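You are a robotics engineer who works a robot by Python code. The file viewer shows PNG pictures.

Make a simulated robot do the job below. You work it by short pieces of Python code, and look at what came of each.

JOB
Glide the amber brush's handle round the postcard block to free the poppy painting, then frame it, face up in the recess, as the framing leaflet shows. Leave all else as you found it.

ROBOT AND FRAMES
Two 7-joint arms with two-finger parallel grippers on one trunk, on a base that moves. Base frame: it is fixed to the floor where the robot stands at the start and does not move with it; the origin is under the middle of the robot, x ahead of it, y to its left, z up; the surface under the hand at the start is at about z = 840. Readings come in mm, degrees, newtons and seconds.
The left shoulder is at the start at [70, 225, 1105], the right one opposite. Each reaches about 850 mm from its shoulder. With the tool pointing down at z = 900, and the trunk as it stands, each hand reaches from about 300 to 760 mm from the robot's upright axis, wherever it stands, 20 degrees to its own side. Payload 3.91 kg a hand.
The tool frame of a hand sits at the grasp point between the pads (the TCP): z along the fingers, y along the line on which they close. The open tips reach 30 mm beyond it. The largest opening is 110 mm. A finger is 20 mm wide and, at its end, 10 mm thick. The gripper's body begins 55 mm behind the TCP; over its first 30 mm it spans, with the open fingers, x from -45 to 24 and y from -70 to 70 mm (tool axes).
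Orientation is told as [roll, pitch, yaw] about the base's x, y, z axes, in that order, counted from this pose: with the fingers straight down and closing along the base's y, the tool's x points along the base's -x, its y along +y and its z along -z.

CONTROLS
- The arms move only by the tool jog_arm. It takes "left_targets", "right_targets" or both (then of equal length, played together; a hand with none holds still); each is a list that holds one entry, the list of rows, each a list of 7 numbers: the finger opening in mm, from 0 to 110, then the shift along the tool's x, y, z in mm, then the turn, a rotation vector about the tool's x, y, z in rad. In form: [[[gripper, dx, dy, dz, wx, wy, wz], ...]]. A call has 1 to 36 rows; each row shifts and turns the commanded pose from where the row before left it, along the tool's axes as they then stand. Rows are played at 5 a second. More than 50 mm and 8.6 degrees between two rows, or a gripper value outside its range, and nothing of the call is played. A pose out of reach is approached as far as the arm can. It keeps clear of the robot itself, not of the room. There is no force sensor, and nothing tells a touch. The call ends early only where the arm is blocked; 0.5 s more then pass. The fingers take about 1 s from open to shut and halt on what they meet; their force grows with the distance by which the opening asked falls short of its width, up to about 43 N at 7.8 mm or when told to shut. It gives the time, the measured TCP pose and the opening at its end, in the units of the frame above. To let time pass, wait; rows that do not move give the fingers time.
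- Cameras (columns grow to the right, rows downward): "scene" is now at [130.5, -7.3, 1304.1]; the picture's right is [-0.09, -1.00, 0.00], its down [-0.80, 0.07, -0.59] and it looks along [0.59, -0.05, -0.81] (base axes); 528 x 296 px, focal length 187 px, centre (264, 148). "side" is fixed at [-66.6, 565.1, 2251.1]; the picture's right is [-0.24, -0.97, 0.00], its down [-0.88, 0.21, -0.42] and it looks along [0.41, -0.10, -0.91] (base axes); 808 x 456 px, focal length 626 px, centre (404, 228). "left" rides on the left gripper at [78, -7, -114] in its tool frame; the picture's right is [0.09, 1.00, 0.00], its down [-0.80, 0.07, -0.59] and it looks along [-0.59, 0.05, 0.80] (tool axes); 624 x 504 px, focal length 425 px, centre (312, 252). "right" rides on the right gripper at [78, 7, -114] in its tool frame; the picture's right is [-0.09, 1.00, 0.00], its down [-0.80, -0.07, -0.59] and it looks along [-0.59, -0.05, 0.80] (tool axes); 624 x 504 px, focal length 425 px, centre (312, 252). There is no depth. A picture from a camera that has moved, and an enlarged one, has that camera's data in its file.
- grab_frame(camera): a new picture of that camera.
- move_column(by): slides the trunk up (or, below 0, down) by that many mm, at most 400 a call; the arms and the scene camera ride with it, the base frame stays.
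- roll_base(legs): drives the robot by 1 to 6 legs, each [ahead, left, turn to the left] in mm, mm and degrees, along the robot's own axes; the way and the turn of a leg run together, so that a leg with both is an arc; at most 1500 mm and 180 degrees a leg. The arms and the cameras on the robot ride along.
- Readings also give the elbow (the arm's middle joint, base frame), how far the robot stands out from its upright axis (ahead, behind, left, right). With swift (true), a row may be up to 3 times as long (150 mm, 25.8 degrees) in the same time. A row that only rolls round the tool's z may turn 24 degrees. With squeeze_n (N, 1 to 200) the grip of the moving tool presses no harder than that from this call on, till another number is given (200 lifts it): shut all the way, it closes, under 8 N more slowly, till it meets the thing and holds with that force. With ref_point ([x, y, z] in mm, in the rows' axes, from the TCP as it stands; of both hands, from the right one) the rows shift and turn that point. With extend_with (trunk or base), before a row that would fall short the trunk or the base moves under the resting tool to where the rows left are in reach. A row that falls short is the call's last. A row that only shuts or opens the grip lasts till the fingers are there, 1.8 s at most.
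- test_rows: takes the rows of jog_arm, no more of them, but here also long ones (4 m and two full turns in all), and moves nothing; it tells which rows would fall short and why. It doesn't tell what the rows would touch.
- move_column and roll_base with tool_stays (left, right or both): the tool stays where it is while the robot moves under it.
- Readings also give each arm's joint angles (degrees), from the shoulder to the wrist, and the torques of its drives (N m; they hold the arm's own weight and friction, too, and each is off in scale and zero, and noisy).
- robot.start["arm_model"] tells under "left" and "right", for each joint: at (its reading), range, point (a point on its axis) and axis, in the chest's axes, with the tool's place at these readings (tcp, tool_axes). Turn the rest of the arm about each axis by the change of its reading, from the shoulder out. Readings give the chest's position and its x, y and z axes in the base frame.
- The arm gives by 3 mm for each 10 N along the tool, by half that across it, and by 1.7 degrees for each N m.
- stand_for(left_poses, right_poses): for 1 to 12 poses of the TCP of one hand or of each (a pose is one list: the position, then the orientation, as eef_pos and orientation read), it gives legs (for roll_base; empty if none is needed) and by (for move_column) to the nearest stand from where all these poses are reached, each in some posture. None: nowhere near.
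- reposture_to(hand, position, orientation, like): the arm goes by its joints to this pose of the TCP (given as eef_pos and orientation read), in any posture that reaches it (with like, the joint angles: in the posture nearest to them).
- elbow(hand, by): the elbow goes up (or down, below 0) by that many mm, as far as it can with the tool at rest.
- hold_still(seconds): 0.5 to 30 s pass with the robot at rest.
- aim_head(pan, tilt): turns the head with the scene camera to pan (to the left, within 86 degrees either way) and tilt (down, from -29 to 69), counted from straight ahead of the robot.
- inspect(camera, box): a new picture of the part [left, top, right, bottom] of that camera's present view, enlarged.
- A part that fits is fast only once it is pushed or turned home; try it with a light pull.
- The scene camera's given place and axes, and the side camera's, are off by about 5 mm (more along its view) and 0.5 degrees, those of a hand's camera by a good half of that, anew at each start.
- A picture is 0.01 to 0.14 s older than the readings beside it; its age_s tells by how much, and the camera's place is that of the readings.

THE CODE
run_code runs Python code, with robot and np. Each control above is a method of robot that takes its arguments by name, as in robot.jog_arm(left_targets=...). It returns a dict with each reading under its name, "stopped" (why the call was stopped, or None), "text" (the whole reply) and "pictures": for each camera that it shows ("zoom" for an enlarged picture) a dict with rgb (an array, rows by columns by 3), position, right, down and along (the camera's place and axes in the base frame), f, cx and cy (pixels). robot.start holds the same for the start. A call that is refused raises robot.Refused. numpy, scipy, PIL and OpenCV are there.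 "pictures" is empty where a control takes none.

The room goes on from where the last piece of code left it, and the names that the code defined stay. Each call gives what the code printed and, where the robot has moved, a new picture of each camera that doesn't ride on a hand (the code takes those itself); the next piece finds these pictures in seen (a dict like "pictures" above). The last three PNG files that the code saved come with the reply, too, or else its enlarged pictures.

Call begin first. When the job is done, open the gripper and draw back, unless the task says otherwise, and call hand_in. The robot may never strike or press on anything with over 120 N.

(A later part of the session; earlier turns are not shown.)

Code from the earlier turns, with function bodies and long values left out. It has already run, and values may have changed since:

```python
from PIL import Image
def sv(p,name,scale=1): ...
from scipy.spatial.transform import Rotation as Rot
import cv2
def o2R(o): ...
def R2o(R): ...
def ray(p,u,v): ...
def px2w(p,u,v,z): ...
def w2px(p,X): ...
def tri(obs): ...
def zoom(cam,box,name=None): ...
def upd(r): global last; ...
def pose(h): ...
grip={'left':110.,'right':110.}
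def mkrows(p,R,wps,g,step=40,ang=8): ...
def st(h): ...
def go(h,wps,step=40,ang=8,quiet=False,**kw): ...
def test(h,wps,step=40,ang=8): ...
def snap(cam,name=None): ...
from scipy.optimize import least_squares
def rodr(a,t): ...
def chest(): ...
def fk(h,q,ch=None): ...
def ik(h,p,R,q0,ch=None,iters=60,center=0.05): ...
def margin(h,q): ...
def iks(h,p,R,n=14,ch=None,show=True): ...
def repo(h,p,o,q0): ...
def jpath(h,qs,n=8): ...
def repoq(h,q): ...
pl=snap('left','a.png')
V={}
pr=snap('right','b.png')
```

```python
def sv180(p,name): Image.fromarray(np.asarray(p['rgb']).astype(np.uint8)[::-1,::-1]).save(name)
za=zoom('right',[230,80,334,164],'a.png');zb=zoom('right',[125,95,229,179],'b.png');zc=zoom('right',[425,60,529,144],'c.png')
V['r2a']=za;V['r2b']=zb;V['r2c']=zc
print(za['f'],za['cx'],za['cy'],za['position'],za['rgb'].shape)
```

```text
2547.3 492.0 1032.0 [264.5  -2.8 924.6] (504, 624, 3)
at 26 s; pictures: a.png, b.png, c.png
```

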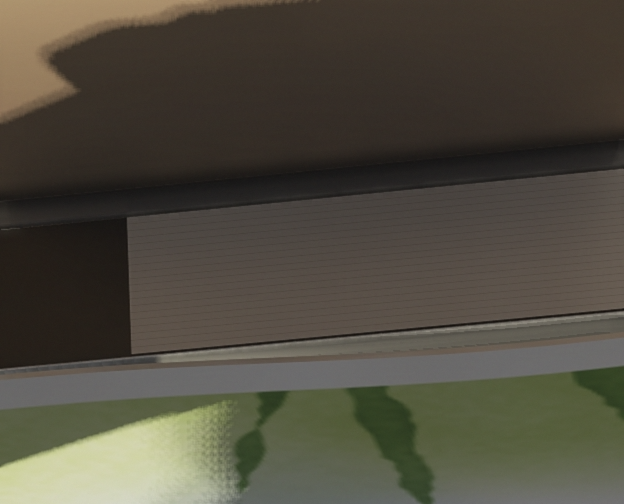

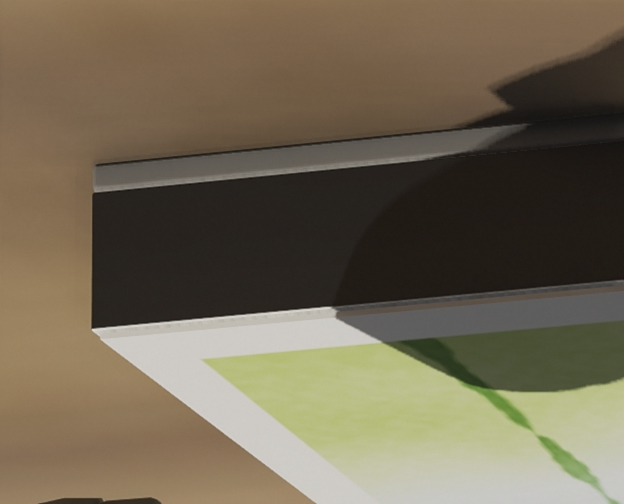

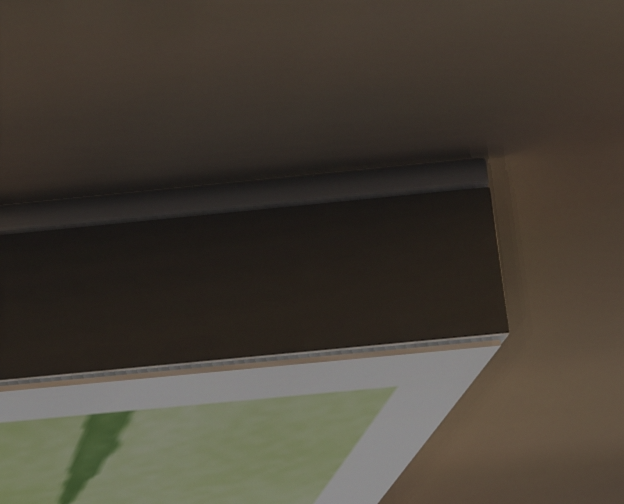

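```python
test('right',[([410,-10,892],[0,-68,0])])
go('right',[([410,-10,892],[0,-68,0])])
pr=snap('right','a.png');V['r3']=pr
u,v=w2px(pr,[430,-6,851]);print(u,v,pr['position'])
V['r3a']=zoom('right',[u-80,v-60,u+80,v+69],'b.png')
V['r3b']=zoom('right',[u-52,v-42,u+52,v+42],'c.png')
```

```text
every row is in reach
right t 26.8 pos [411.1, -9.8, 893.4] ori [0.5, -67.8, -0.3] open 110.1 q [67.7, 2.2, -137.8, 95.2, -27.2, -94.3, 165.2] stopped None
316.4285387378732 106.73105770887625 [275.6  -3.5 863.8]
at 27 s; pictures: scene, side, a.png, b.png, c.png
```

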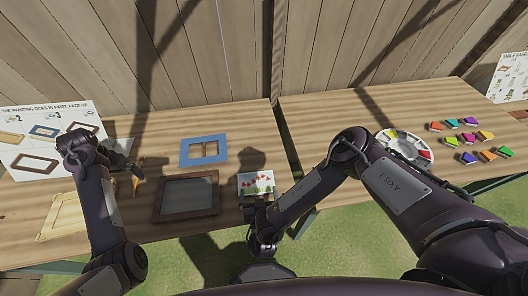

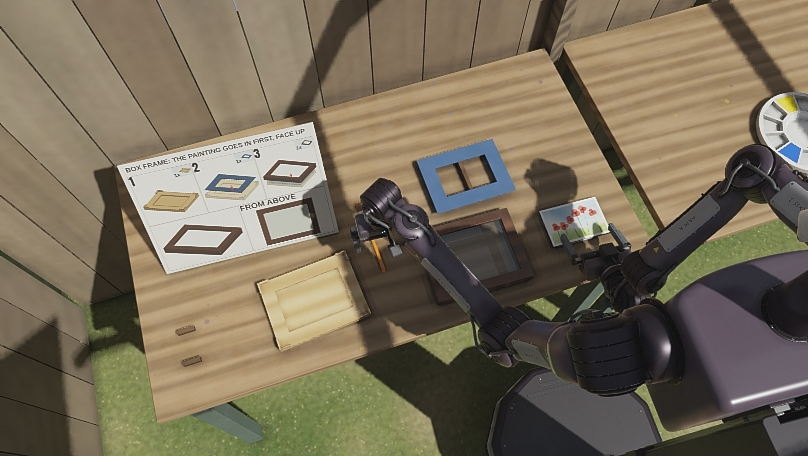

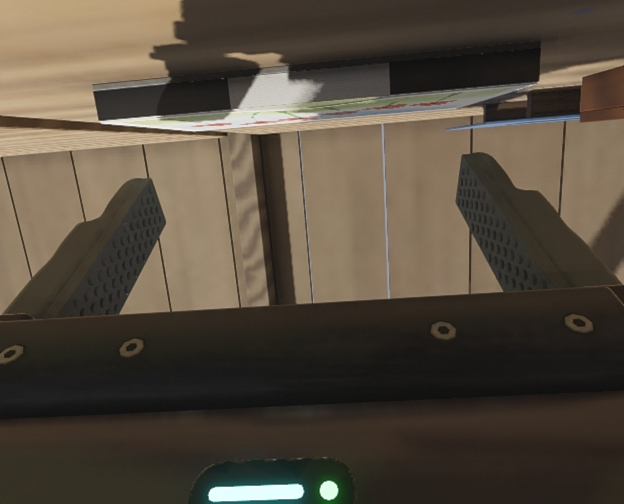

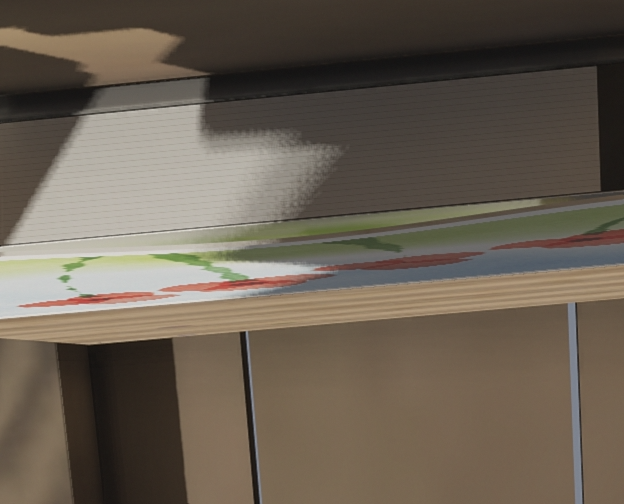

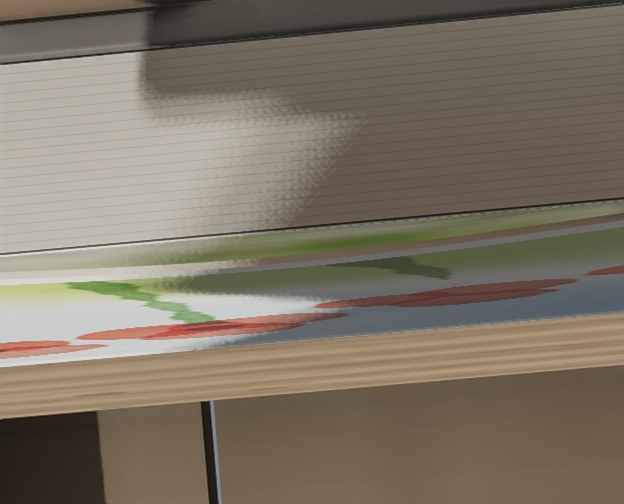

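```python
def aim(h,target,o,dist,v=140):
    # TCP position such that target is seen at row v, centre column, at distance dist
    R=o2R(o);cy=7 if h=='right' else -7
    al=np.array([-0.59,-0.05 if h=='right' else 0.05,0.80]);dn=np.array([-0.80,-0.07 if h=='right' else 0.07,-0.59])
    d=al+dn*(v-252)/425;d/=np.linalg.norm(d)
    return np.array(target,float)-R@(np.array([78,cy,-114.])+d*dist)
def zoomat(cam,X,w,name=None,p=None):
    p=p or snap(cam);u,v=w2px(p,X);H,W=p['rgb'].shape[:2];h=w*H/W
    u0=np.clip(u-w/2,0,W-w);v0=np.clip(v-h/2,0,H-h)
    return zoom(cam,[round(u0),round(v0),round(u0)+w,round(v0)+round(h)],name)
CAL={'right':[V['r3'],V['r2'],V['r1']],'left':[]}
B0=[483,-6,852]
go('right',[([420,-10,950],[0,-30,0])],quiet=True)
ims=[]
for o,d in (([0,0,0],260),([0,0,60],260),([0,-15,-45],250),([0,0,-90],260)):
    p=aim('right',B0,o,d,v=120);print(p)
    r=go('right',[(p,o)])
    if r['stopped']: break
    pz=zoomat('right',B0,340);CAL['right'].append(pz);ims.append(pz['rgb'])
def mosaic(ims,name,cols=2):
    h=max(i.shape[0] for i in ims);w=max(i.shape[1] for i in ims);rows=(len(ims)+cols-1)//cols
    M=np.zeros((rows*h,cols*w,3),np.uint8)
    for k,i in enumerate(ims): M[k//cols*h:k//cols*h+i.shape[0],k%cols*w:k%cols*w+i.shape[1]]=i
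    Image.fromarray(M).save(name)
mosaic(ims,'a.png')
```

```text
[475.72  -5.94 983.52]
right t 31.3 pos [476.0, -6.8, 983.7] ori [-0.2, -0.2, 0.0] open 110.1 q [75.8, 12.1, -90.4, 78.6, -83.8, -13.4, 155.8] stopped None
[479.31 -12.28 983.52]
right t 33.5 pos [477.8, -12.8, 983.6] ori [0.3, 0.0, 59.9] open 110.1 q [92.8, 9.7, -113.6, 83.7, -67.1, 5.3, 104.6] stopped None
[457.78  18.92 968.88]
right t 36.1 pos [468.2, 7.9, 974.2] ori [-3.4, -9.8, -8.5] open 110.1 q [75.4, 8.2, -93.9, 82.3, -84.0, -23.9, 173.1] stopped None
[483.06   1.28 983.52]
right t 36.5 pos [468.3, 9.6, 972.5] ori [-3.3, -9.9, -9.1] open 110.1 q [75.4, 8.0, -94.0, 81.9, -84.0, -23.9, 173.5] stopped None
at 37 s; pictures: scene, side, a.png
```

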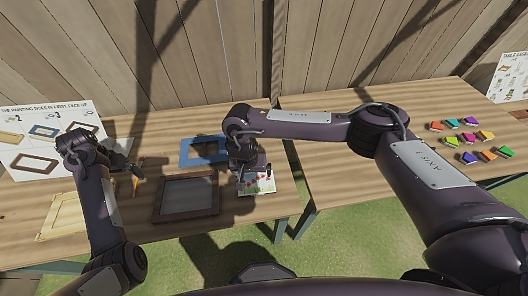

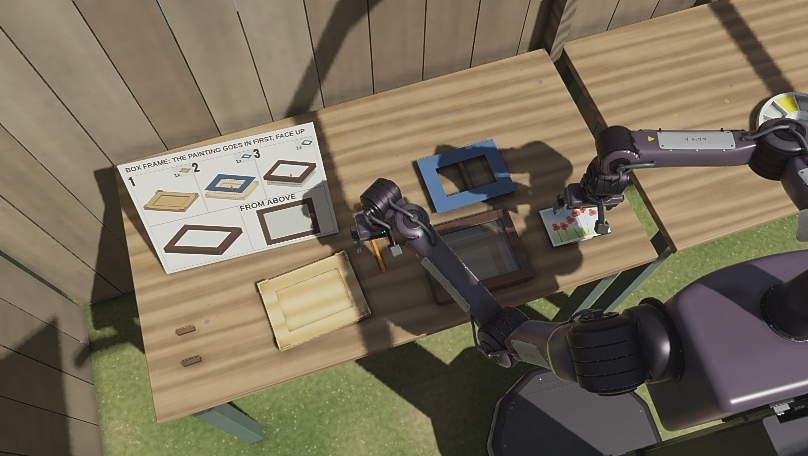

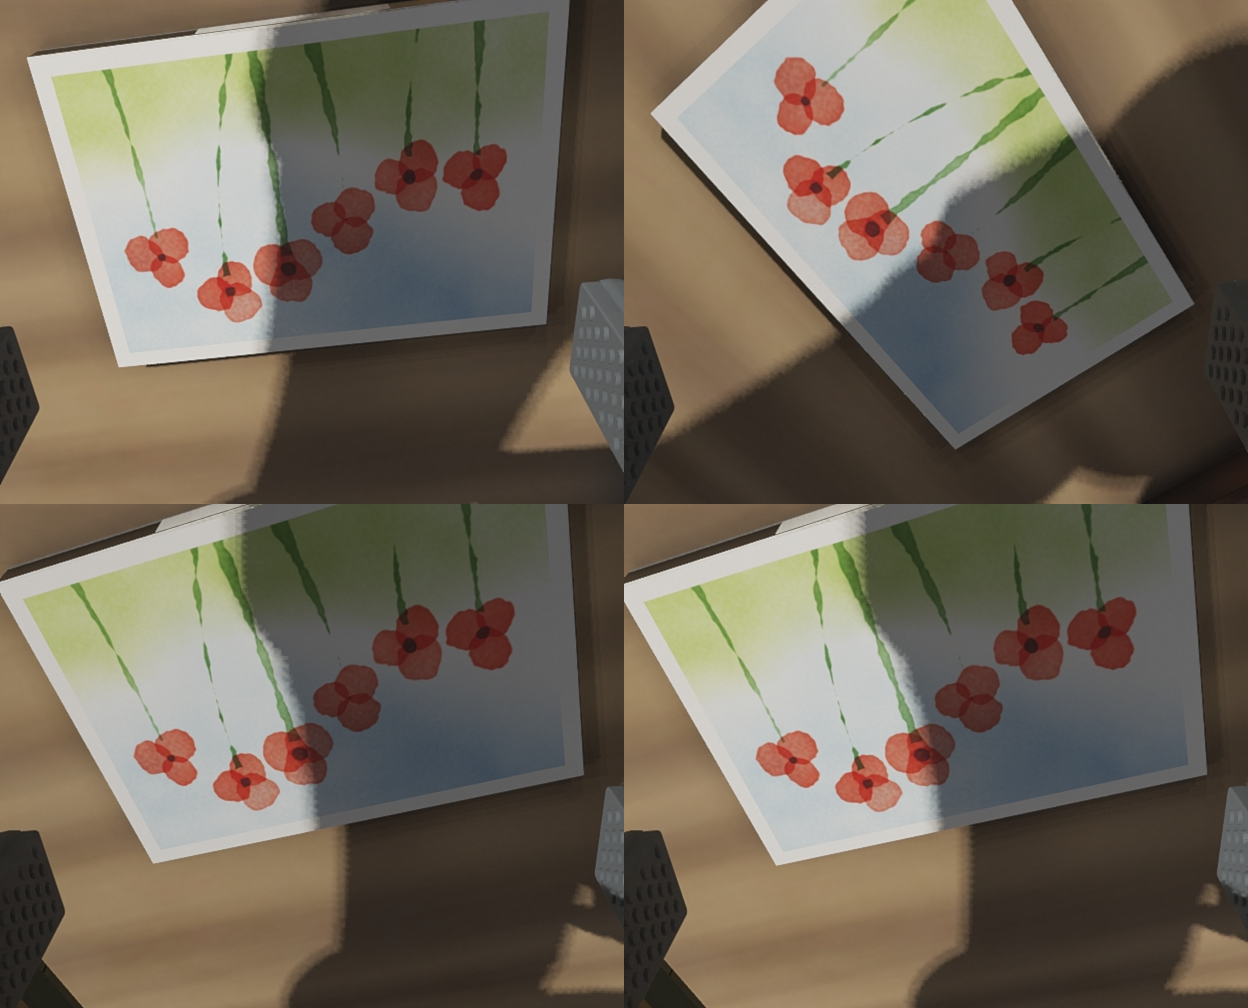

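```python
def go(h,wps,step=40,ang=8,quiet=False,**kw):
    p,R=pose(h)
    rows,p1,R1,g=mkrows(p,R,wps,grip[h],step,ang)
    r=None
    for i in range(0,len(rows),36):
        r=upd(robot.jog_arm(**{h+'_targets':[rows[i:i+36]]},**kw))
        grip[h]=rows[min(i+36,len(rows))-1][0]
        extra=[l for l in r['text'].split('\n') if not any(l.startswith(k) for k in ('time','left_','right_','trunk','robot x','stands','chest','head'))]
        if extra: print('MSG',extra)
        if r['stopped']: print('STOPPED',r['stopped']);break
        if any('short' in l for l in extra): break
    pm,Rm=pose(h);dp=pm-p1;da=np.degrees(np.linalg.norm(Rot.from_matrix(Rm@R1.T).as_rotvec()))
    r['ok']=np.linalg.norm(dp)<4 and da<2 and not r['stopped']
    if not quiet or not r['ok']: st(h);print('   err',dp,round(da,2))
    return r
ims=[]
CAL['right']=CAL['right'][:6]
go('right',[([480,-10,990],[0,0,50])],quiet=True)
for o,d in (([0,0,120],280),([0,0,180],280),([-25,0,90],250)):
    p=aim('right',B0,o,d,v=130);print(p)
    r=go('right',[(p,o)])
    if not r['ok']: break
    pz=zoomat('right',B0,380);CAL['right'].append(pz);ims.append(pz['rgb'])
mosaic(ims,'a.png')
```

```text
MSG ["right joints allow a turn about the tool's z of: [60.0, -310.0]"]
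[ 491.81  -23.45 1000.34]
MSG ["right joints allow a turn about the tool's z of: [140.0, -230.0]"]
right t 40.8 pos [492.3, -22.6, 999.4] ori [0.6, 0.1, 120.2] open 110.1 q [97.9, 8.9, -119.4, 83.7, -63.1, 10.9, 45.1] stopped None
   err [ 0.49  0.85 -0.94] 0.64
[ 502.52   -7.09 1000.34]
MSG ["right joints allow a turn about the tool's z of: [200.0, -170.0]"]
right t 43.0 pos [502.4, -7.9, 1001.7] ori [-0.1, 0.2, 179.7] open 110.1 q [103.6, 2.7, -128.3, 82.1, -53.8, 17.9, -9.0] stopped None
   err [-0.12 -0.81  1.36] 0.37
[431.98 -15.07 960.87]
MSG ["right joints allow a turn about the tool's z of: [100.0, -280.0]"]
right t 45.8 pos [430.6, -14.9, 959.8] ori [-25.1, -0.3, 90.1] open 110.1 q [87.3, 12.6, -116.8, 105.6, -64.4, -35.0, 91.6] stopped None
   err [-1.38  0.17 -1.07] 0.33
at 46 s; pictures: scene, side, a.png
```

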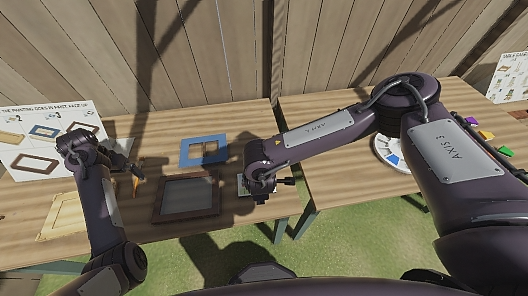

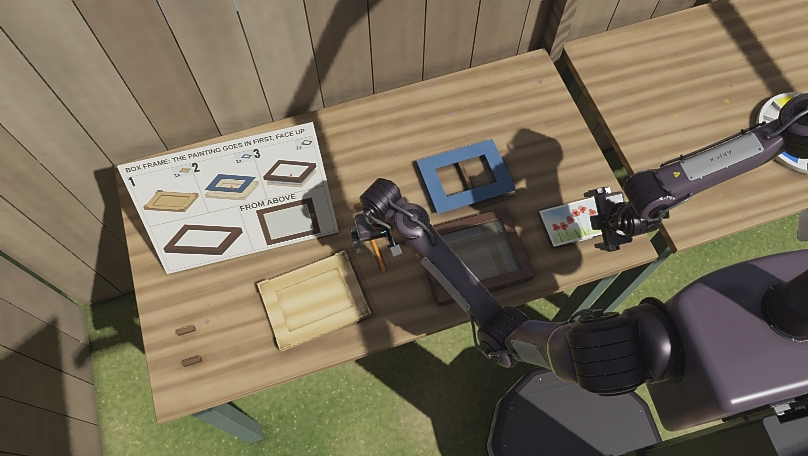

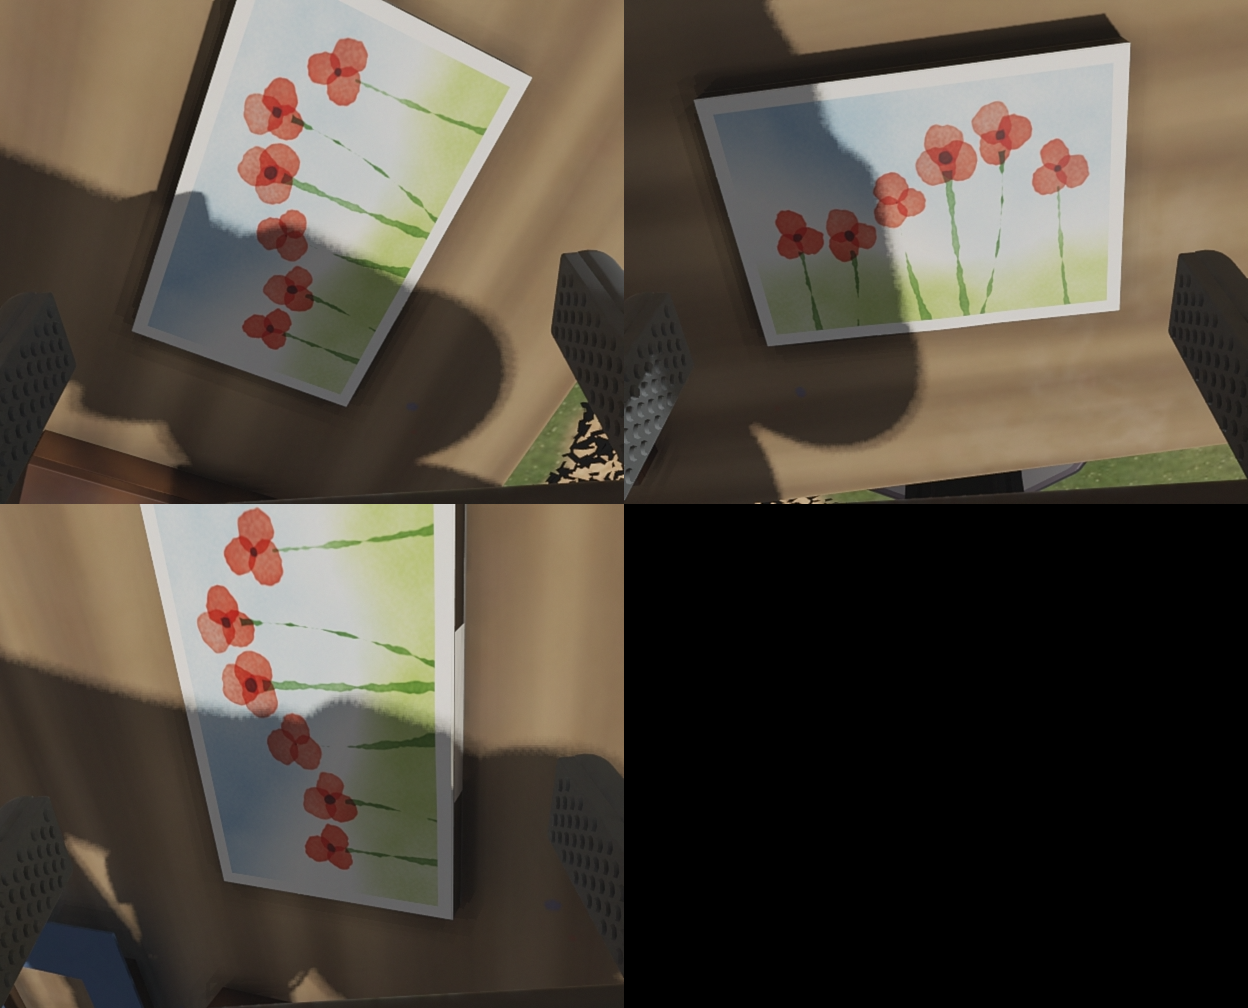

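```python
def subpix(p,u,v,w=4):
    g=cv2.cvtColor(np.asarray(p['rgb']).astype(np.uint8),cv2.COLOR_RGB2GRAY).astype(np.float32)
    c=cv2.cornerSubPix(g,np.array([[[u-0.5,v-0.5]]],np.float32),(w,w),(-1,-1),(3,30,0.01))[0,0]+0.5
    return c if np.hypot(c[0]-u,c[1]-v)<2.5 else np.array([u,v],float)
def corr(p,d):
    M=np.array([p['right'],p['down'],p['along']],float).T
    U,_,Vt=np.linalg.svd(M);M=U@Vt
    M2=M@Rot.from_rotvec(np.radians(d[3:6])).as_matrix()
    q=dict(p);q['position']=np.array(p['position'])+M@d[:3];q['right'],q['down'],q['along']=M2.T;return q
C_=CAL['right']
obsR=[(C_[0],'NR',98,120),(C_[0],'NRb',92,84),(C_[0],'NL',540,80),(C_[0],'NLb',540,41),
(V['r2b'],'NR',92,329),(V['r2b'],'NRb',96,164),(V['r2c'],'NL',508,333),(V['r2c'],'NLb',485,159),
(C_[2],'NR',184,125),(C_[2],'NL',490,90),(C_[2],'FR',229,278),(C_[2],'FL',470,256),
(C_[3],'NR',27,57),(C_[3],'FR',119,367),(C_[3],'FL',546,324),
(C_[4],'FR',27,114),(C_[4],'FL',332,449),(C_[4],'NL',570,303),
(C_[5],'FR',153,359),(C_[5],'FL',584,271),
(C_[6],'NR',532,77),(C_[6],'FL',132,331),(C_[6],'NL',346,406),
(C_[7],'FL',70,99),(C_[7],'FR',506,42),(C_[7],'NR',495,310),(C_[7],'NL',144,346),
(C_[8],'FL',224,376),(C_[8],'NL',453,415)]
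obsR=[(p,n,*subpix(p,u,v)) for p,n,u,v in obsR]
def Rz(a): return Rot.from_euler('z',a,degrees=True).as_matrix()
def bcorner(b,n):
    sx=-1 if n[0]=='N' else 1; sy=1 if n[1]=='L' else -1
    return np.array([b[0],b[1],b[2]-(b[6] if n.endswith('b') else 0)])+Rz(b[3])@np.array([sx*b[4]/2,sy*b[5]/2,0])
def resid(obs,d,b):
    out=[]
    for p,n,u,v in obs:
        q=corr(p,d);X=bcorner(b,n);dist=np.linalg.norm(X-q['position'])
        out+=list((w2px(q,X)-[u,v])*dist/p['f'])
    return out
f=least_squares(lambda x:np.r_[resid(obsR,x[:6],x[6:]),x[:3]/10,x[3:6]],np.r_[np.zeros(6),483,-6,852,2,105,148,12])
print(f.x);rr=np.array(resid(obsR,f.x[:6],f.x[6:])).reshape(-1,2)
for o,r_ in zip(obsR,rr): print(o[1],r_,end='; ')
print('rms',rr.std())
DC={'right':f.x[:6],'left':np.zeros(6)};BL=f.x[6:]
```

```text
[  4.     1.52   5.56   0.43  -0.29  -0.58 481.49  -3.98 852.05   2.08  99.66 149.19  12.44]
NR [0.38 0.1 ]; NRb [0.4  0.15]; NL [0.69 0.7 ]; NLb [0.27 0.31]; NR [-0.7  -0.02]; NRb [-0.77 -0.34]; NL [-0.78  0.2 ]; NLb [-0.71 -0.23]; NR [ 0.91 -0.41]; NL [ 0.56 -0.43]; FR [ 1.23 -0.44]; FL [ 1.13 -0.22]; NR [0.38 0.04]; FR [0.37 0.02]; FL [0.22 0.16]; FR [-1.86 -0.7 ]; FL [-1.56  0.01]; NL [-1.   -0.15]; FR [ 0.05 -0.87]; FL [-0.05 -0.57]; NR [-1.16 -0.06]; FL [-0.93 -0.05]; NL [-0.63  0.16]; FL [0.67 0.49]; FR [0.36 0.2 ]; NR [0.55 0.7 ]; NL [0.78 0.55]; FL [0.84 0.34]; NL [0.45 0.32]; rms 0.6379193385932482
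at 46 s; pictures: none, as the robot has not moved
```

```python
def gray(p): return cv2.cvtColor(np.asarray(p['rgb']).astype(np.uint8),cv2.COLOR_RGB2GRAY).astype(np.float32)
box=[230,70,334,154]
z0=zoom('right',box);g0=gray(z0);win=cv2.createHanningWindow((624,504),cv2.CV_32F)
for row in ([0,0,0],[0,0,0],[0,0,0],[0,1,0],[0,1,0],[0,-1,0],[0,-1,0],[0,0.3,0],[0,-0.3,0],[0,10,0],[0,-10,0]):
    r=upd(robot.jog_arm(right_targets=[[[110]+row+[0,0,0]]]))
    z=zoom('right',box);s,_=cv2.phaseCorrelate(g0.copy(),gray(z),win)
    print(row,r['time'],r['right_eef_pos'],r['right_orientation'],'img shift mm',np.array(s)*245/2547,r['chest position'])
```

```text
[0, 0, 0] 46.0 [431.6, -15.1, 959.4] [-25.1, -0.3, 90.1] img shift mm [0.7  0.51] [6.2, 3.4, 1355.6]
[0, 0, 0] 46.3 [431.8, -14.9, 959.3] [-25.1, -0.3, 90.1] img shift mm [0.8 0.4] [6.3, 3.7, 1355.6]
[0, 0, 0] 46.6 [431.7, -14.9, 959.3] [-25.1, -0.3, 90.1] img shift mm [0.74 0.4 ] [6.3, 3.6, 1355.6]
[0, 1, 0] 47.1 [430.1, -15.5, 958.6] [-25.1, -0.3, 90.1] img shift mm [-0.42  0.43] [6.3, 3.6, 1355.6]
[0, 1, 0] 47.6 [429.9, -14.5, 958.6] [-25.1, -0.3, 90.1] img shift mm [-1.76  0.48] [6.3, 3.6, 1355.6]
[0, -1, 0] 48.4 [428.8, -14.7, 958.8] [-25.1, -0.3, 90.1] img shift mm [-0.93  1.06] [6.3, 3.6, 1355.6]
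[0, -1, 0] 48.6 [428.8, -14.5, 958.7] [-25.1, -0.3, 90.1] img shift mm [-1.01  0.87] [6.3, 3.7, 1355.6]
[0, 0.3, 0] 49.1 [430.4, -15.4, 959.2] [-25.1, -0.3, 90.1] img shift mm [-0.1   0.88] [6.3, 3.6, 1355.6]
[0, -0.3, 0] 49.8 [430.6, -15.4, 959.6] [-25.1, -0.3, 90.1] img shift mm [0.23 0.82] [6.3, 3.6, 1355.6]
[0, 10, 0] 50.4 [420.3, -14.0, 953.4] [-25.1, -0.3, 90.1] img shift mm [-10.67   1.59] [6.0, 3.6, 1355.6]
[0, -10, 0] 50.9 [430.6, -15.4, 959.5] [-25.0, -0.2, 90.1] img shift mm [-0.7  0.5] [6.4, 3.6, 1355.6]
at 51 s; pictures: scene, side, 100_zoom.png, 102_zoom.png, 104_zoom.png
```

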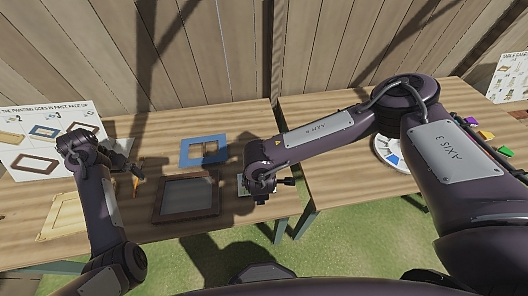

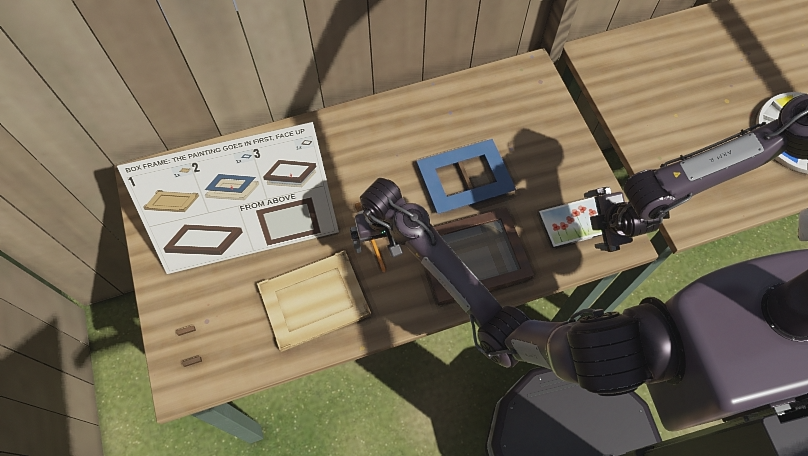

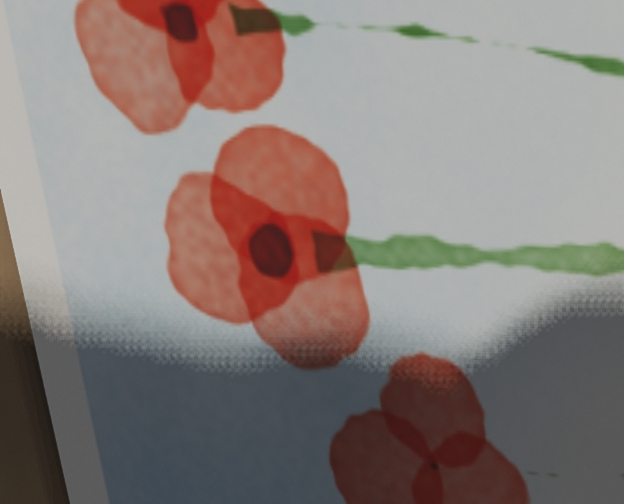

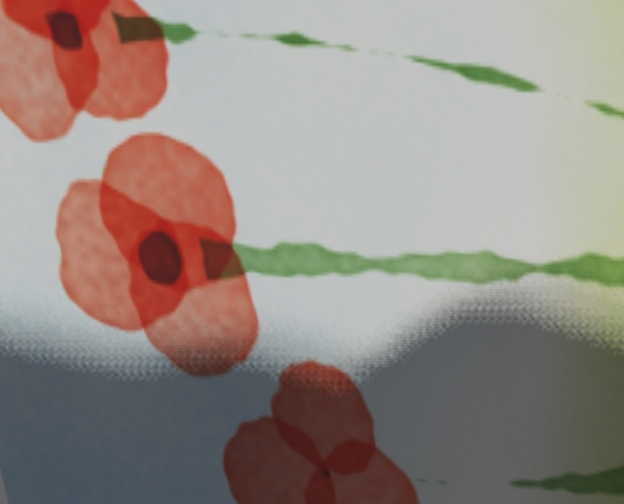

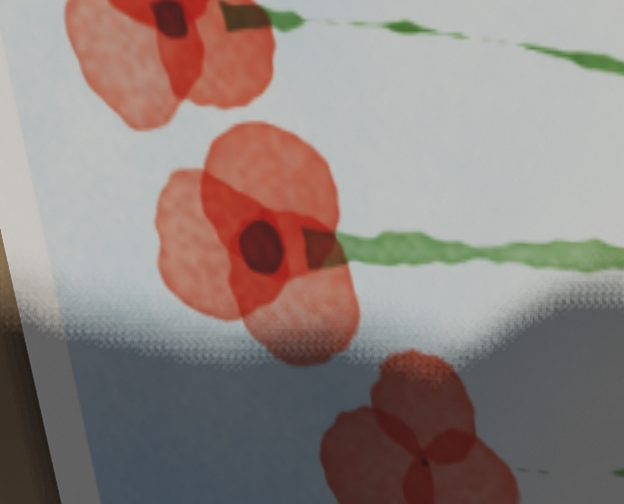

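```python
CMD={h:pose(h) for h in('left','right')}
def sync(h): CMD[h]=pose(h)
def msgs(r): return [l for l in r['text'].split('\n') if not any(l.startswith(k) for k in ('time','left_','right_','trunk travel','robot x','stands','chest','head')) and 'joints allow' not in l]
def go(h,wps,step=40,ang=8,quiet=False,settle=2,**kw):
    p,R=CMD[h]
    rows,p1,R1,g=mkrows(p,R,wps,grip[h],step,ang)
    rows+=[[g,0,0,0,0,0,0]]*settle
    bad=False
    for i in range(0,len(rows),36):
        r=upd(robot.jog_arm(**{h+'_targets':[rows[i:i+36]]},**kw))
        grip[h]=rows[min(i+36,len(rows))-1][0]
        ex=msgs(r)
        if ex: print('MSG',ex)
        if r['stopped']: print('STOPPED',r['stopped']);bad=True;break
        if any('short' in l for l in ex): bad=True;break
    pm,Rm=pose(h);dp=pm-p1;dr=np.degrees(Rot.from_matrix(Rm@R1.T).as_rotvec())
    r['ok']=np.linalg.norm(dp)<6 and np.linalg.norm(dr)<2.5 and not bad
    CMD[h]=(p1,R1) if r['ok'] else pose(h)
    if not quiet or not r['ok']: st(h);print('   err',dp,dr,'OK' if r['ok'] else 'NOT OK')
    return r
def test(h,wps,step=40,ang=8):
    p,R=CMD[h]
    rows,_,_,_=mkrows(p,R,wps,grip[h],step,ang)
    if len(rows)>36: rows,_,_,_=mkrows(p,R,wps,grip[h],1000,170)
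    r=robot.test_rows(**{h+'_targets':[rows]});print(r['text']);return r['text'].startswith('every')
def cp_(cam,p): return corr(p,DC[cam])
go('right',[([450,-260,1000],[0,0,90])])
ims=[]
go('left',[([500,300,990],[0,-10,0])],quiet=True)
for o,d in (([0,-10,0],280),([0,0,-70],270),([0,0,60],270),([0,0,130],270)):
    p=aim('left',B0,o,d,v=130);print(p)
    if not test('left',[(p,o)]): continue
    r=go('left',[(p,o)])
    if not r['ok']: break
    pz=zoomat('left',B0,380);CAL['left'].append(pz);ims.append(pz['rgb'])
mosaic(ims,'a.png')
```

```text
right t 53.0 pos [451.1, -261.2, 1001.3] ori [-0.1, 0.1, 90.0] open 110.1 q [100.8, 52.2, -121.6, 105.4, -65.9, 0.0, 51.5] stopped None
   err [ 1.1 -1.2  1.3] [-0.1 -0.1  0. ] OK
MSG ["left hand out of reach, approached as far as the arm can: row 4 (row 4: the arm would meet the robot's body; short by 11.0 mm and 1.0 degrees)"]
left t 55.0 pos [499.5, 344.4, 981.7] ori [-0.2, -7.2, 0.0] open 110.2 q [11.5, 10.8, 2.6, 96.8, 43.9, -105.6, -46.2] stopped None
   err [-0.5 44.4 -8.3] [-0.2   2.8  -0.03] NOT OK
[438.01  -7.09 994.7 ]
left hand would fall short: row 1, 2, 3, 4, 5, 6, 7, 8, 9 (row 1: the arm would meet the robot's body; short by 40.0 mm and 0.0 degrees; another posture of the arm reaches the last pose; with extend_with the robot looks for a place from which the rows are in reach)
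[476.76   8.8  990.97]
every row is in reach
left t 58.2 pos [476.4, 8.3, 989.8] ori [0.3, 0.3, -70.1] open 110.2 q [19.0, -4.3, -35.0, 91.0, 20.8, -110.2, -55.0] stopped None
   err [-0.36 -0.5  -1.17] [ 0.38 -0.18 -0.1 ] OK
[475.68 -20.29 990.97]
left hand would fall short: row 3, 4, 5, 6, 7, 8, 9, 10, 11, 12, 13, 14, 15, 16, 17 (row 3: the arm would meet the robot's body; short by 2.0 mm and 8.0 degrees; another posture of the arm reaches the last pose; with extend_with the robot looks for a place from which the rows are in reach)
[493.93 -17.77 990.97]
left hand would fall short: row 16, 17, 18, 19, 20 (row 16: the arm would meet the robot's body; short by 2.0 mm and 8.0 degrees; another posture of the arm reaches the last pose; with extend_with the robot looks for a place from which the rows are in reach)
at 58 s; pictures: scene, side, a.png
```

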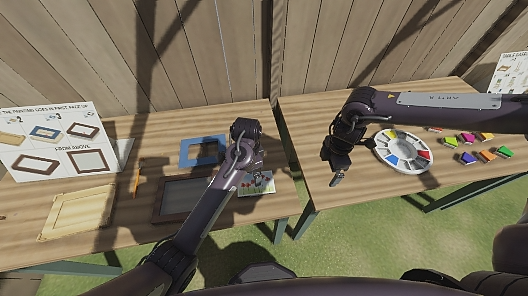

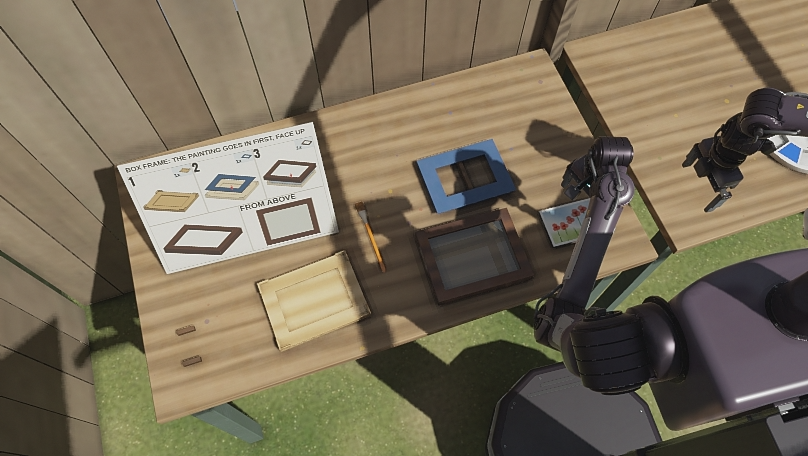

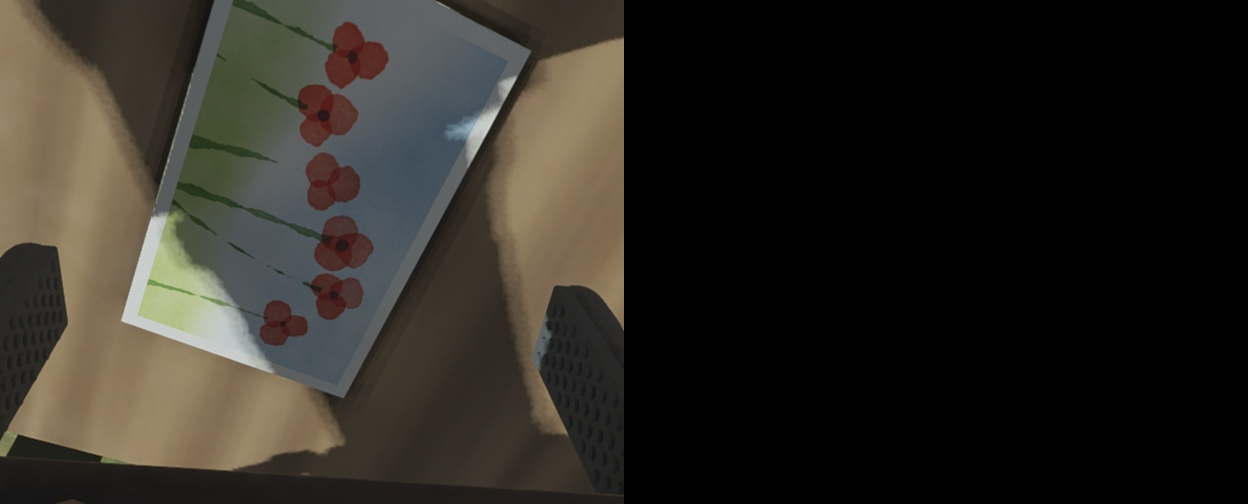

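```python
go('left',[([520,200,1040],[0,0,-90])])
q,e,_=ik('left',np.array([500,260,1050.]),o2R([0,0,-90]),[100.8,52.2,-121.6,105.4,-65.9,0.0,51.5]);print(q,e)
try:
    r=upd(robot.reposture_to(hand='left',position=[500,260,1050],orientation=[0,0,-90],like=[float(x) for x in q]));st('left');print(msgs(r))
except robot.Refused as ex: print('refused',ex)
sync('left')
```

```text
MSG ['left hand out of reach, approached as far as the arm can: row 5 (row 5: joint 6 at its end (1 is at the shoulder); short by 28.0 mm and 3.0 degrees)']
left t 59.8 pos [506.8, 140.1, 1025.1] ori [0.3, 0.2, -83.8] open 110.2 q [17.1, -1.3, -12.9, 98.8, 5.2, -115.4, -75.8] stopped None
   err [-13.2 -59.9 -14.9] [ 0.22 -0.29  6.2 ] NOT OK
[ 101.25   47.28 -114.42   94.4   -73.34    6.39   46.42] 0.006975272815406839
left t 64.1 pos [500.2, 260.8, 1050.8] ori [-0.2, 0.0, -90.1] open 110.2 q [103.4, 47.2, -117.1, 95.9, -71.9, 7.2, 47.5] stopped None
[]
at 64 s; pictures: scene, side
```

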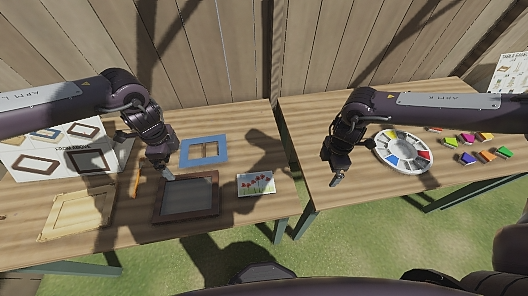

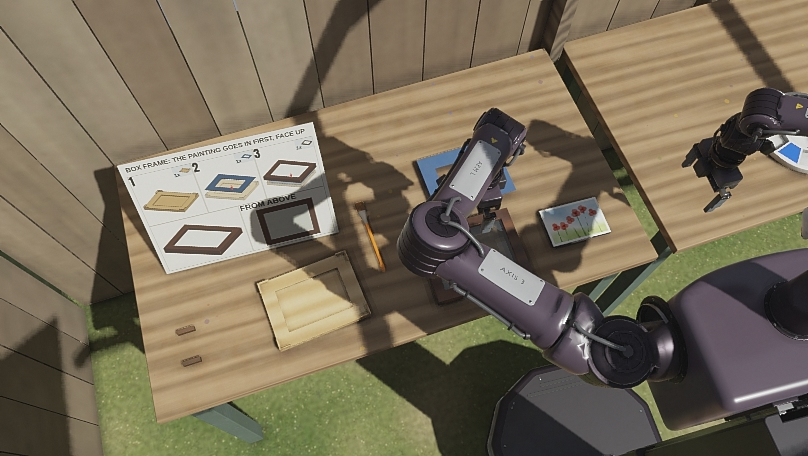

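```python
ims=[]
for o,d in (([0,-20,-10],270),([0,-40,-10],230),([0,0,-90],290),([0,0,-180],290),([0,0,-260],290)):
    p=aim('left',B0,o,d,v=140);print(p)
    if not test('left',[(p,o)]): continue
    r=go('left',[(p,o)],settle=4)
    if not r['ok']: break
    pz=zoomat('left',B0,420);CAL['left'].append(pz);ims.append(pz['rgb'])
mosaic(ims,'a.png')
```

```text
[416.75   4.38 973.22]
every row is in reach
left t 67.9 pos [416.4, 2.0, 971.4] ori [0.1, -20.1, -10.2] open 110.2 q [79.3, 17.5, -105.6, 105.9, -69.5, -34.7, 165.5] stopped None
   err [-0.35 -2.38 -1.82] [ 0.07 -0.11 -0.17] OK
[414.76   5.97 923.99]
every row is in reach
left t 69.4 pos [415.0, 5.2, 923.5] ori [0.2, -40.2, -10.0] open 110.2 q [71.6, 20.5, -116.3, 108.7, -42.7, -64.7, 150.2] stopped None
   err [ 0.24 -0.77 -0.49] [ 0.12 -0.22  0.13] OK
[ 481.1    22.92 1007.42]
every row is in reach
left t 72.6 pos [481.6, 22.3, 1005.8] ori [-0.1, 0.2, -89.7] open 110.2 q [100.9, 9.5, -120.0, 87.7, -62.2, 11.6, 78.5] stopped None
   err [ 0.5  -0.62 -1.62] [0.2 0.1 0.3] OK
[ 511.92   -4.1  1007.42]
every row is in reach
left t 75.8 pos [512.8, -4.3, 1007.1] ori [-0.3, 0.0, -179.9] open 110.2 q [104.6, -0.6, -129.0, 78.2, -54.1, 21.5, -9.2] stopped None
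   err [ 0.88 -0.2  -0.32] [0.3 0.  0.1] OK
[ 489.89  -34.15 1007.42]
every row is in reach
left t 78.9 pos [491.2, -36.8, 1006.8] ori [-0.1, -0.4, 100.2] open 110.2 q [104.8, -4.3, -127.8, 79.5, -54.0, 20.8, -84.1] stopped None
   err [ 1.31 -2.65 -0.62] [ 0.41 -0.03  0.2 ] OK
at 79 s; pictures: scene, side, a.png
```

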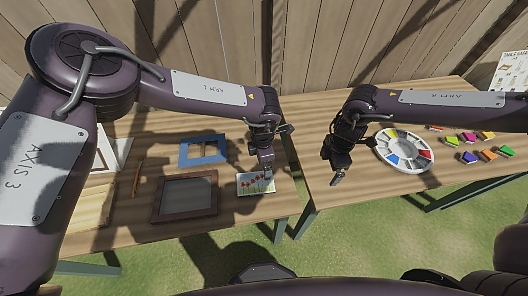

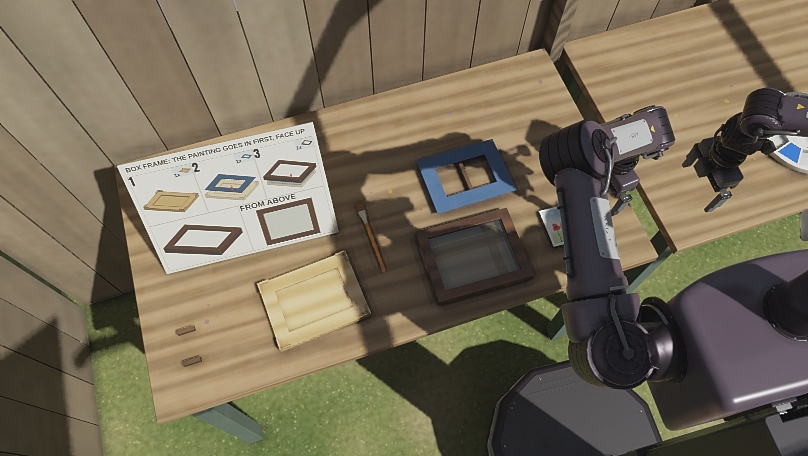

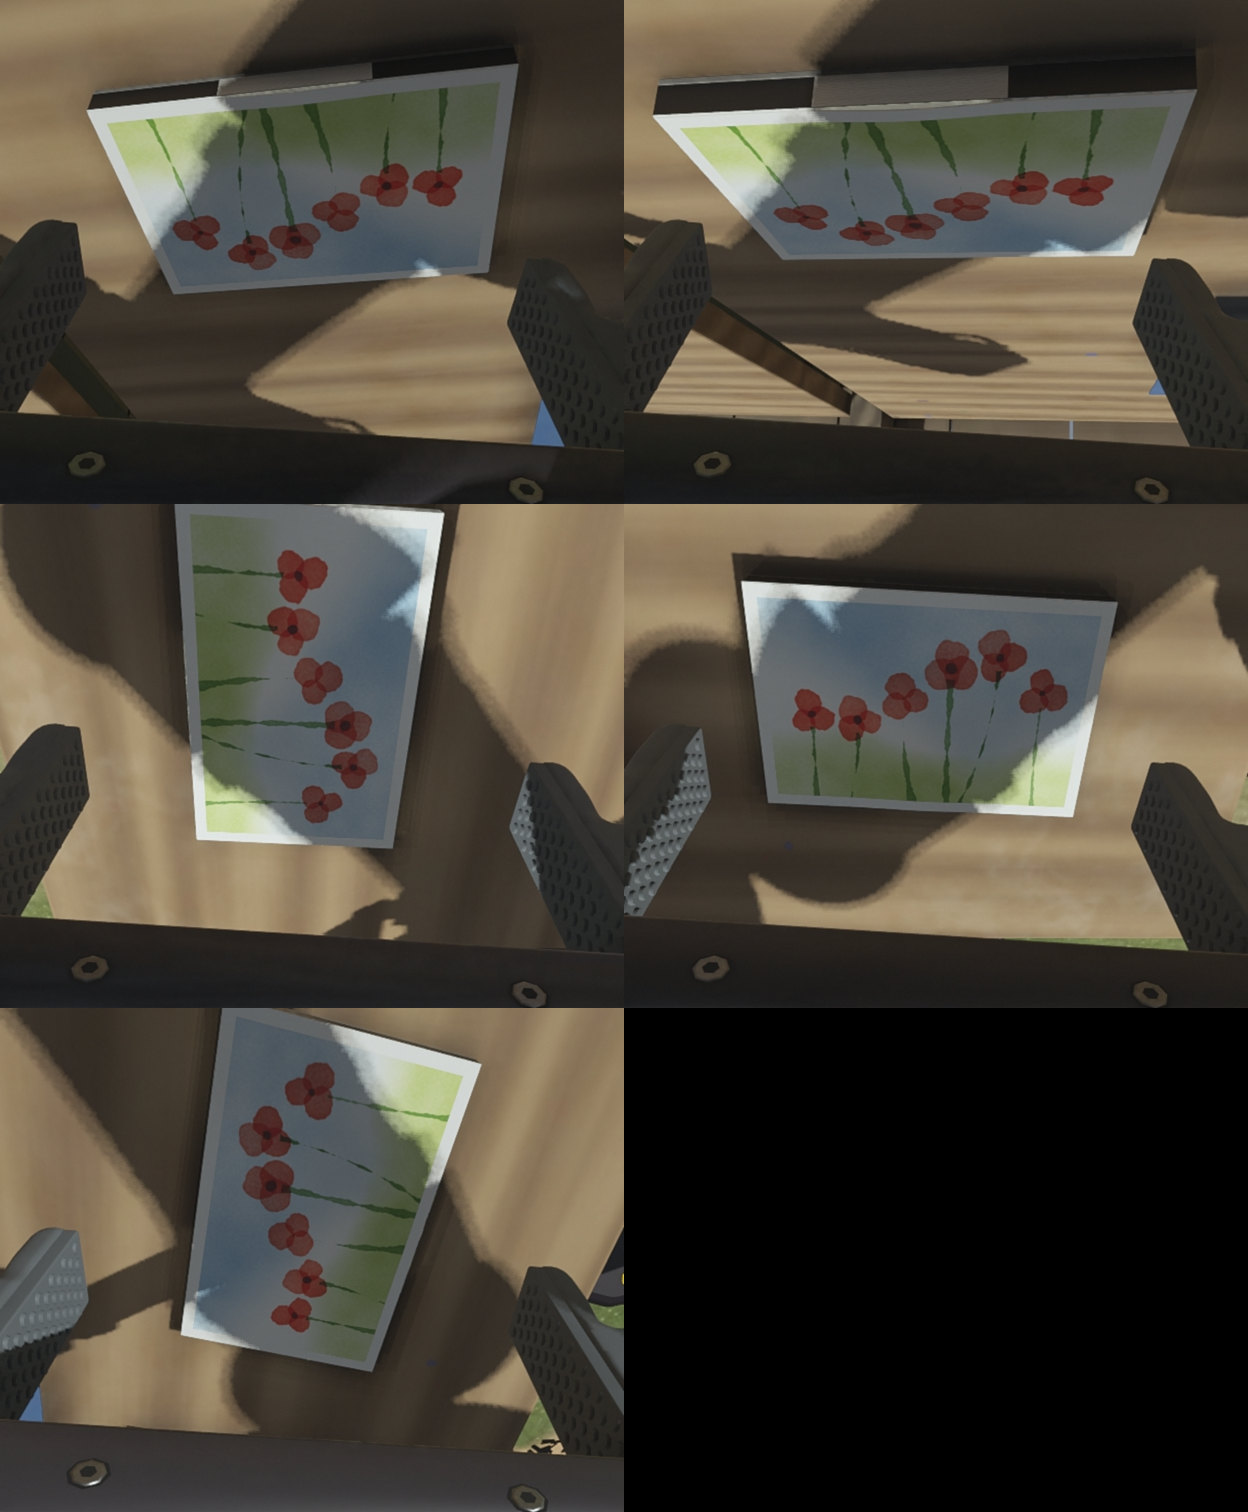

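```python
L_=CAL['left']
obsL=[(L_[0],'FL',531,50),(L_[0],'NR',121,321),(L_[0],'FR',344,398),
(L_[1],'NR',88,110),(L_[1],'NL',518,64),(L_[1],'FR',174,294),(L_[1],'FL',488,272),
(L_[2],'NR',30,115),(L_[2],'NL',572,89),(L_[2],'FR',159,259),(L_[2],'FL',510,255),
(L_[3],'FL',443,9),(L_[3],'NR',197,335),(L_[3],'FR',392,344),
(L_[4],'FL',118,77),(L_[4],'FR',493,98),(L_[4],'NL',145,298),(L_[4],'NR',449,312),
(L_[5],'NR',481,56),(L_[5],'FL',181,326),(L_[5],'NL',372,363)]
obsL=[(p,n,*subpix(p,u,v)) for p,n,u,v in obsL]
fl=least_squares(lambda x:np.r_[resid(obsL,x[:6],x[6:]),x[:3]/10,x[3:6],x[12]-12.4],np.r_[np.zeros(6),BL]);print('left only',fl.x)
f=least_squares(lambda x:np.r_[resid(obsR,x[:6],x[12:]),resid(obsL,x[6:12],x[12:]),x[:3]/6,x[3:6]*2,x[6:9]/6,x[9:12]*2],np.r_[DC['right'],np.zeros(6),BL])
print(f.x);rr=np.array(resid(obsL,f.x[6:12],f.x[12:])).reshape(-1,2)
for o,r_ in zip(obsL,rr): print(o[1],r_,end='; ')
print('rms',rr.std())
DC={'right':f.x[:6],'left':f.x[6:12]};BL=f.x[12:]
go('left',[([490,100,1007],[0,0,-170]),([500,260,1000],[0,0,-90])],quiet=True)
test('left',[([540,440,900],[0,-35,-85+170])]) 
p=aim('left',[500,488,845],[0,-35,-85],200,v=140);print(p);test('left',[(p,[0,-35,-85])])
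p=aim('left',[540,490,845],[0,0,5],240,v=140);print(p);test('left',[(p,[0,0,5])])
p=aim('left',[540,490,845],[0,0,-85],240,v=140);print(p);test('left',[(p,[0,0,-85])])
p=aim('left',[540,490,845],[0,0,-175],240,v=140);print(p);test('left',[(p,[0,0,-175])])
```

```text
left only [  4.47   6.55   3.67   0.71  -0.58   0.29 480.98  -3.64 853.83   1.49  98.52 147.89  12.4 ]
[  4.06   1.22   5.44   0.34  -0.3   -0.5    3.26   4.3    2.26   0.35  -0.21   0.03 481.25  -3.84 852.22   1.99  99.59 149.09  12.61]
FL [0.09 1.82]; NR [0.34 1.41]; FR [0.33 1.52]; NR [-0.45 -0.72]; NL [-0.64 -0.88]; FR [-0.2  -0.78]; FL [-0.34 -0.49]; NR [0.15 0.33]; NL [0.6  0.36]; FR [0.45 0.24]; FL [0.96 0.56]; FL [ 0.58 -0.35]; NR [ 0.61 -1.17]; FR [ 0.5  -0.58]; FL [0.2  0.35]; FR [-0.45  0.4 ]; NL [0.15 0.16]; NR [-0.24  0.36]; NR [-0.7 -1.4]; FL [-1.11 -0.51]; NL [-0.74 -0.56]; rms 0.7101054846634999
every row is in reach
[497.58 525.63 906.27]
every row is in reach
[529.59 488.72 953.97]
every row is in reach
[538.72 500.41 953.97]
every row is in reach
[550.41 491.28 953.97]
every row is in reach
at 85 s; pictures: scene, side
```

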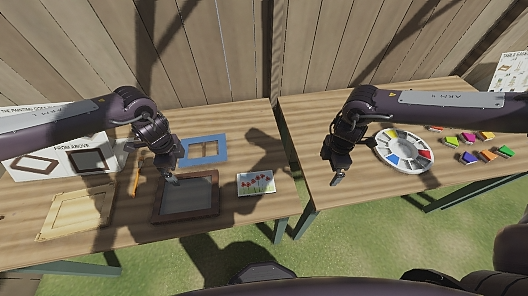

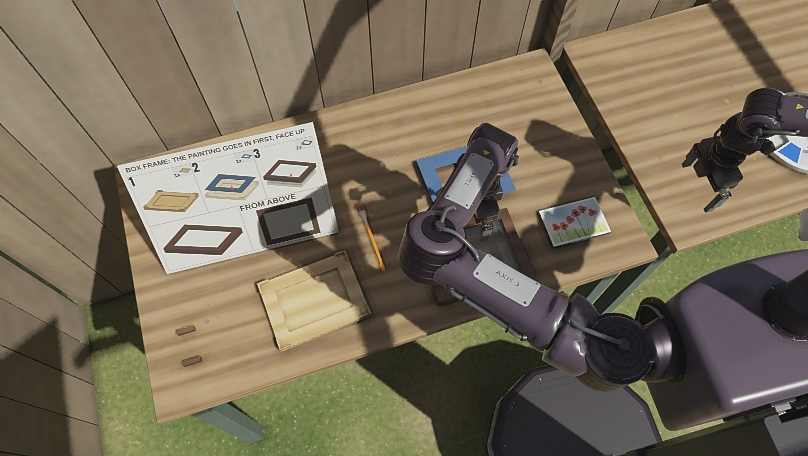

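```python
V['fr1']=snap('left')
go('left',[([500,420,980],[0,-10,-85]),([490,520,930],[0,-25,-85])],settle=4)
V['br1']=snap('left','a.png')
V['br1z']=zoomat('left',[475,487,844],150,'b.png')
go('left',[([500,480,960],[0,0,-85]),([520,488,950],[0,0,5])],settle=4)
V['br2']=snap('left','c.png');V['br2z']=zoomat('left',[475,487,844],104)
```

```text
left t 87.8 pos [487.2, 520.3, 931.4] ori [0.1, -24.8, -84.9] open 110.2 q [79.4, 55.4, -122.3, 41.3, -54.9, 49.9, 1.1] stopped None
   err [-2.8  0.3  1.4] [ 0.21 -0.07  0.14] OK
left t 91.9 pos [518.4, 487.1, 950.6] ori [-0.1, 0.0, 5.1] open 110.2 q [80.2, 57.3, -102.6, 59.5, -69.0, 5.8, 99.0] stopped None
   err [-1.6 -0.9  0.6] [-0.1  -0.01  0.1 ] OK
at 92 s; pictures: scene, side, a.png, b.png, c.png
```

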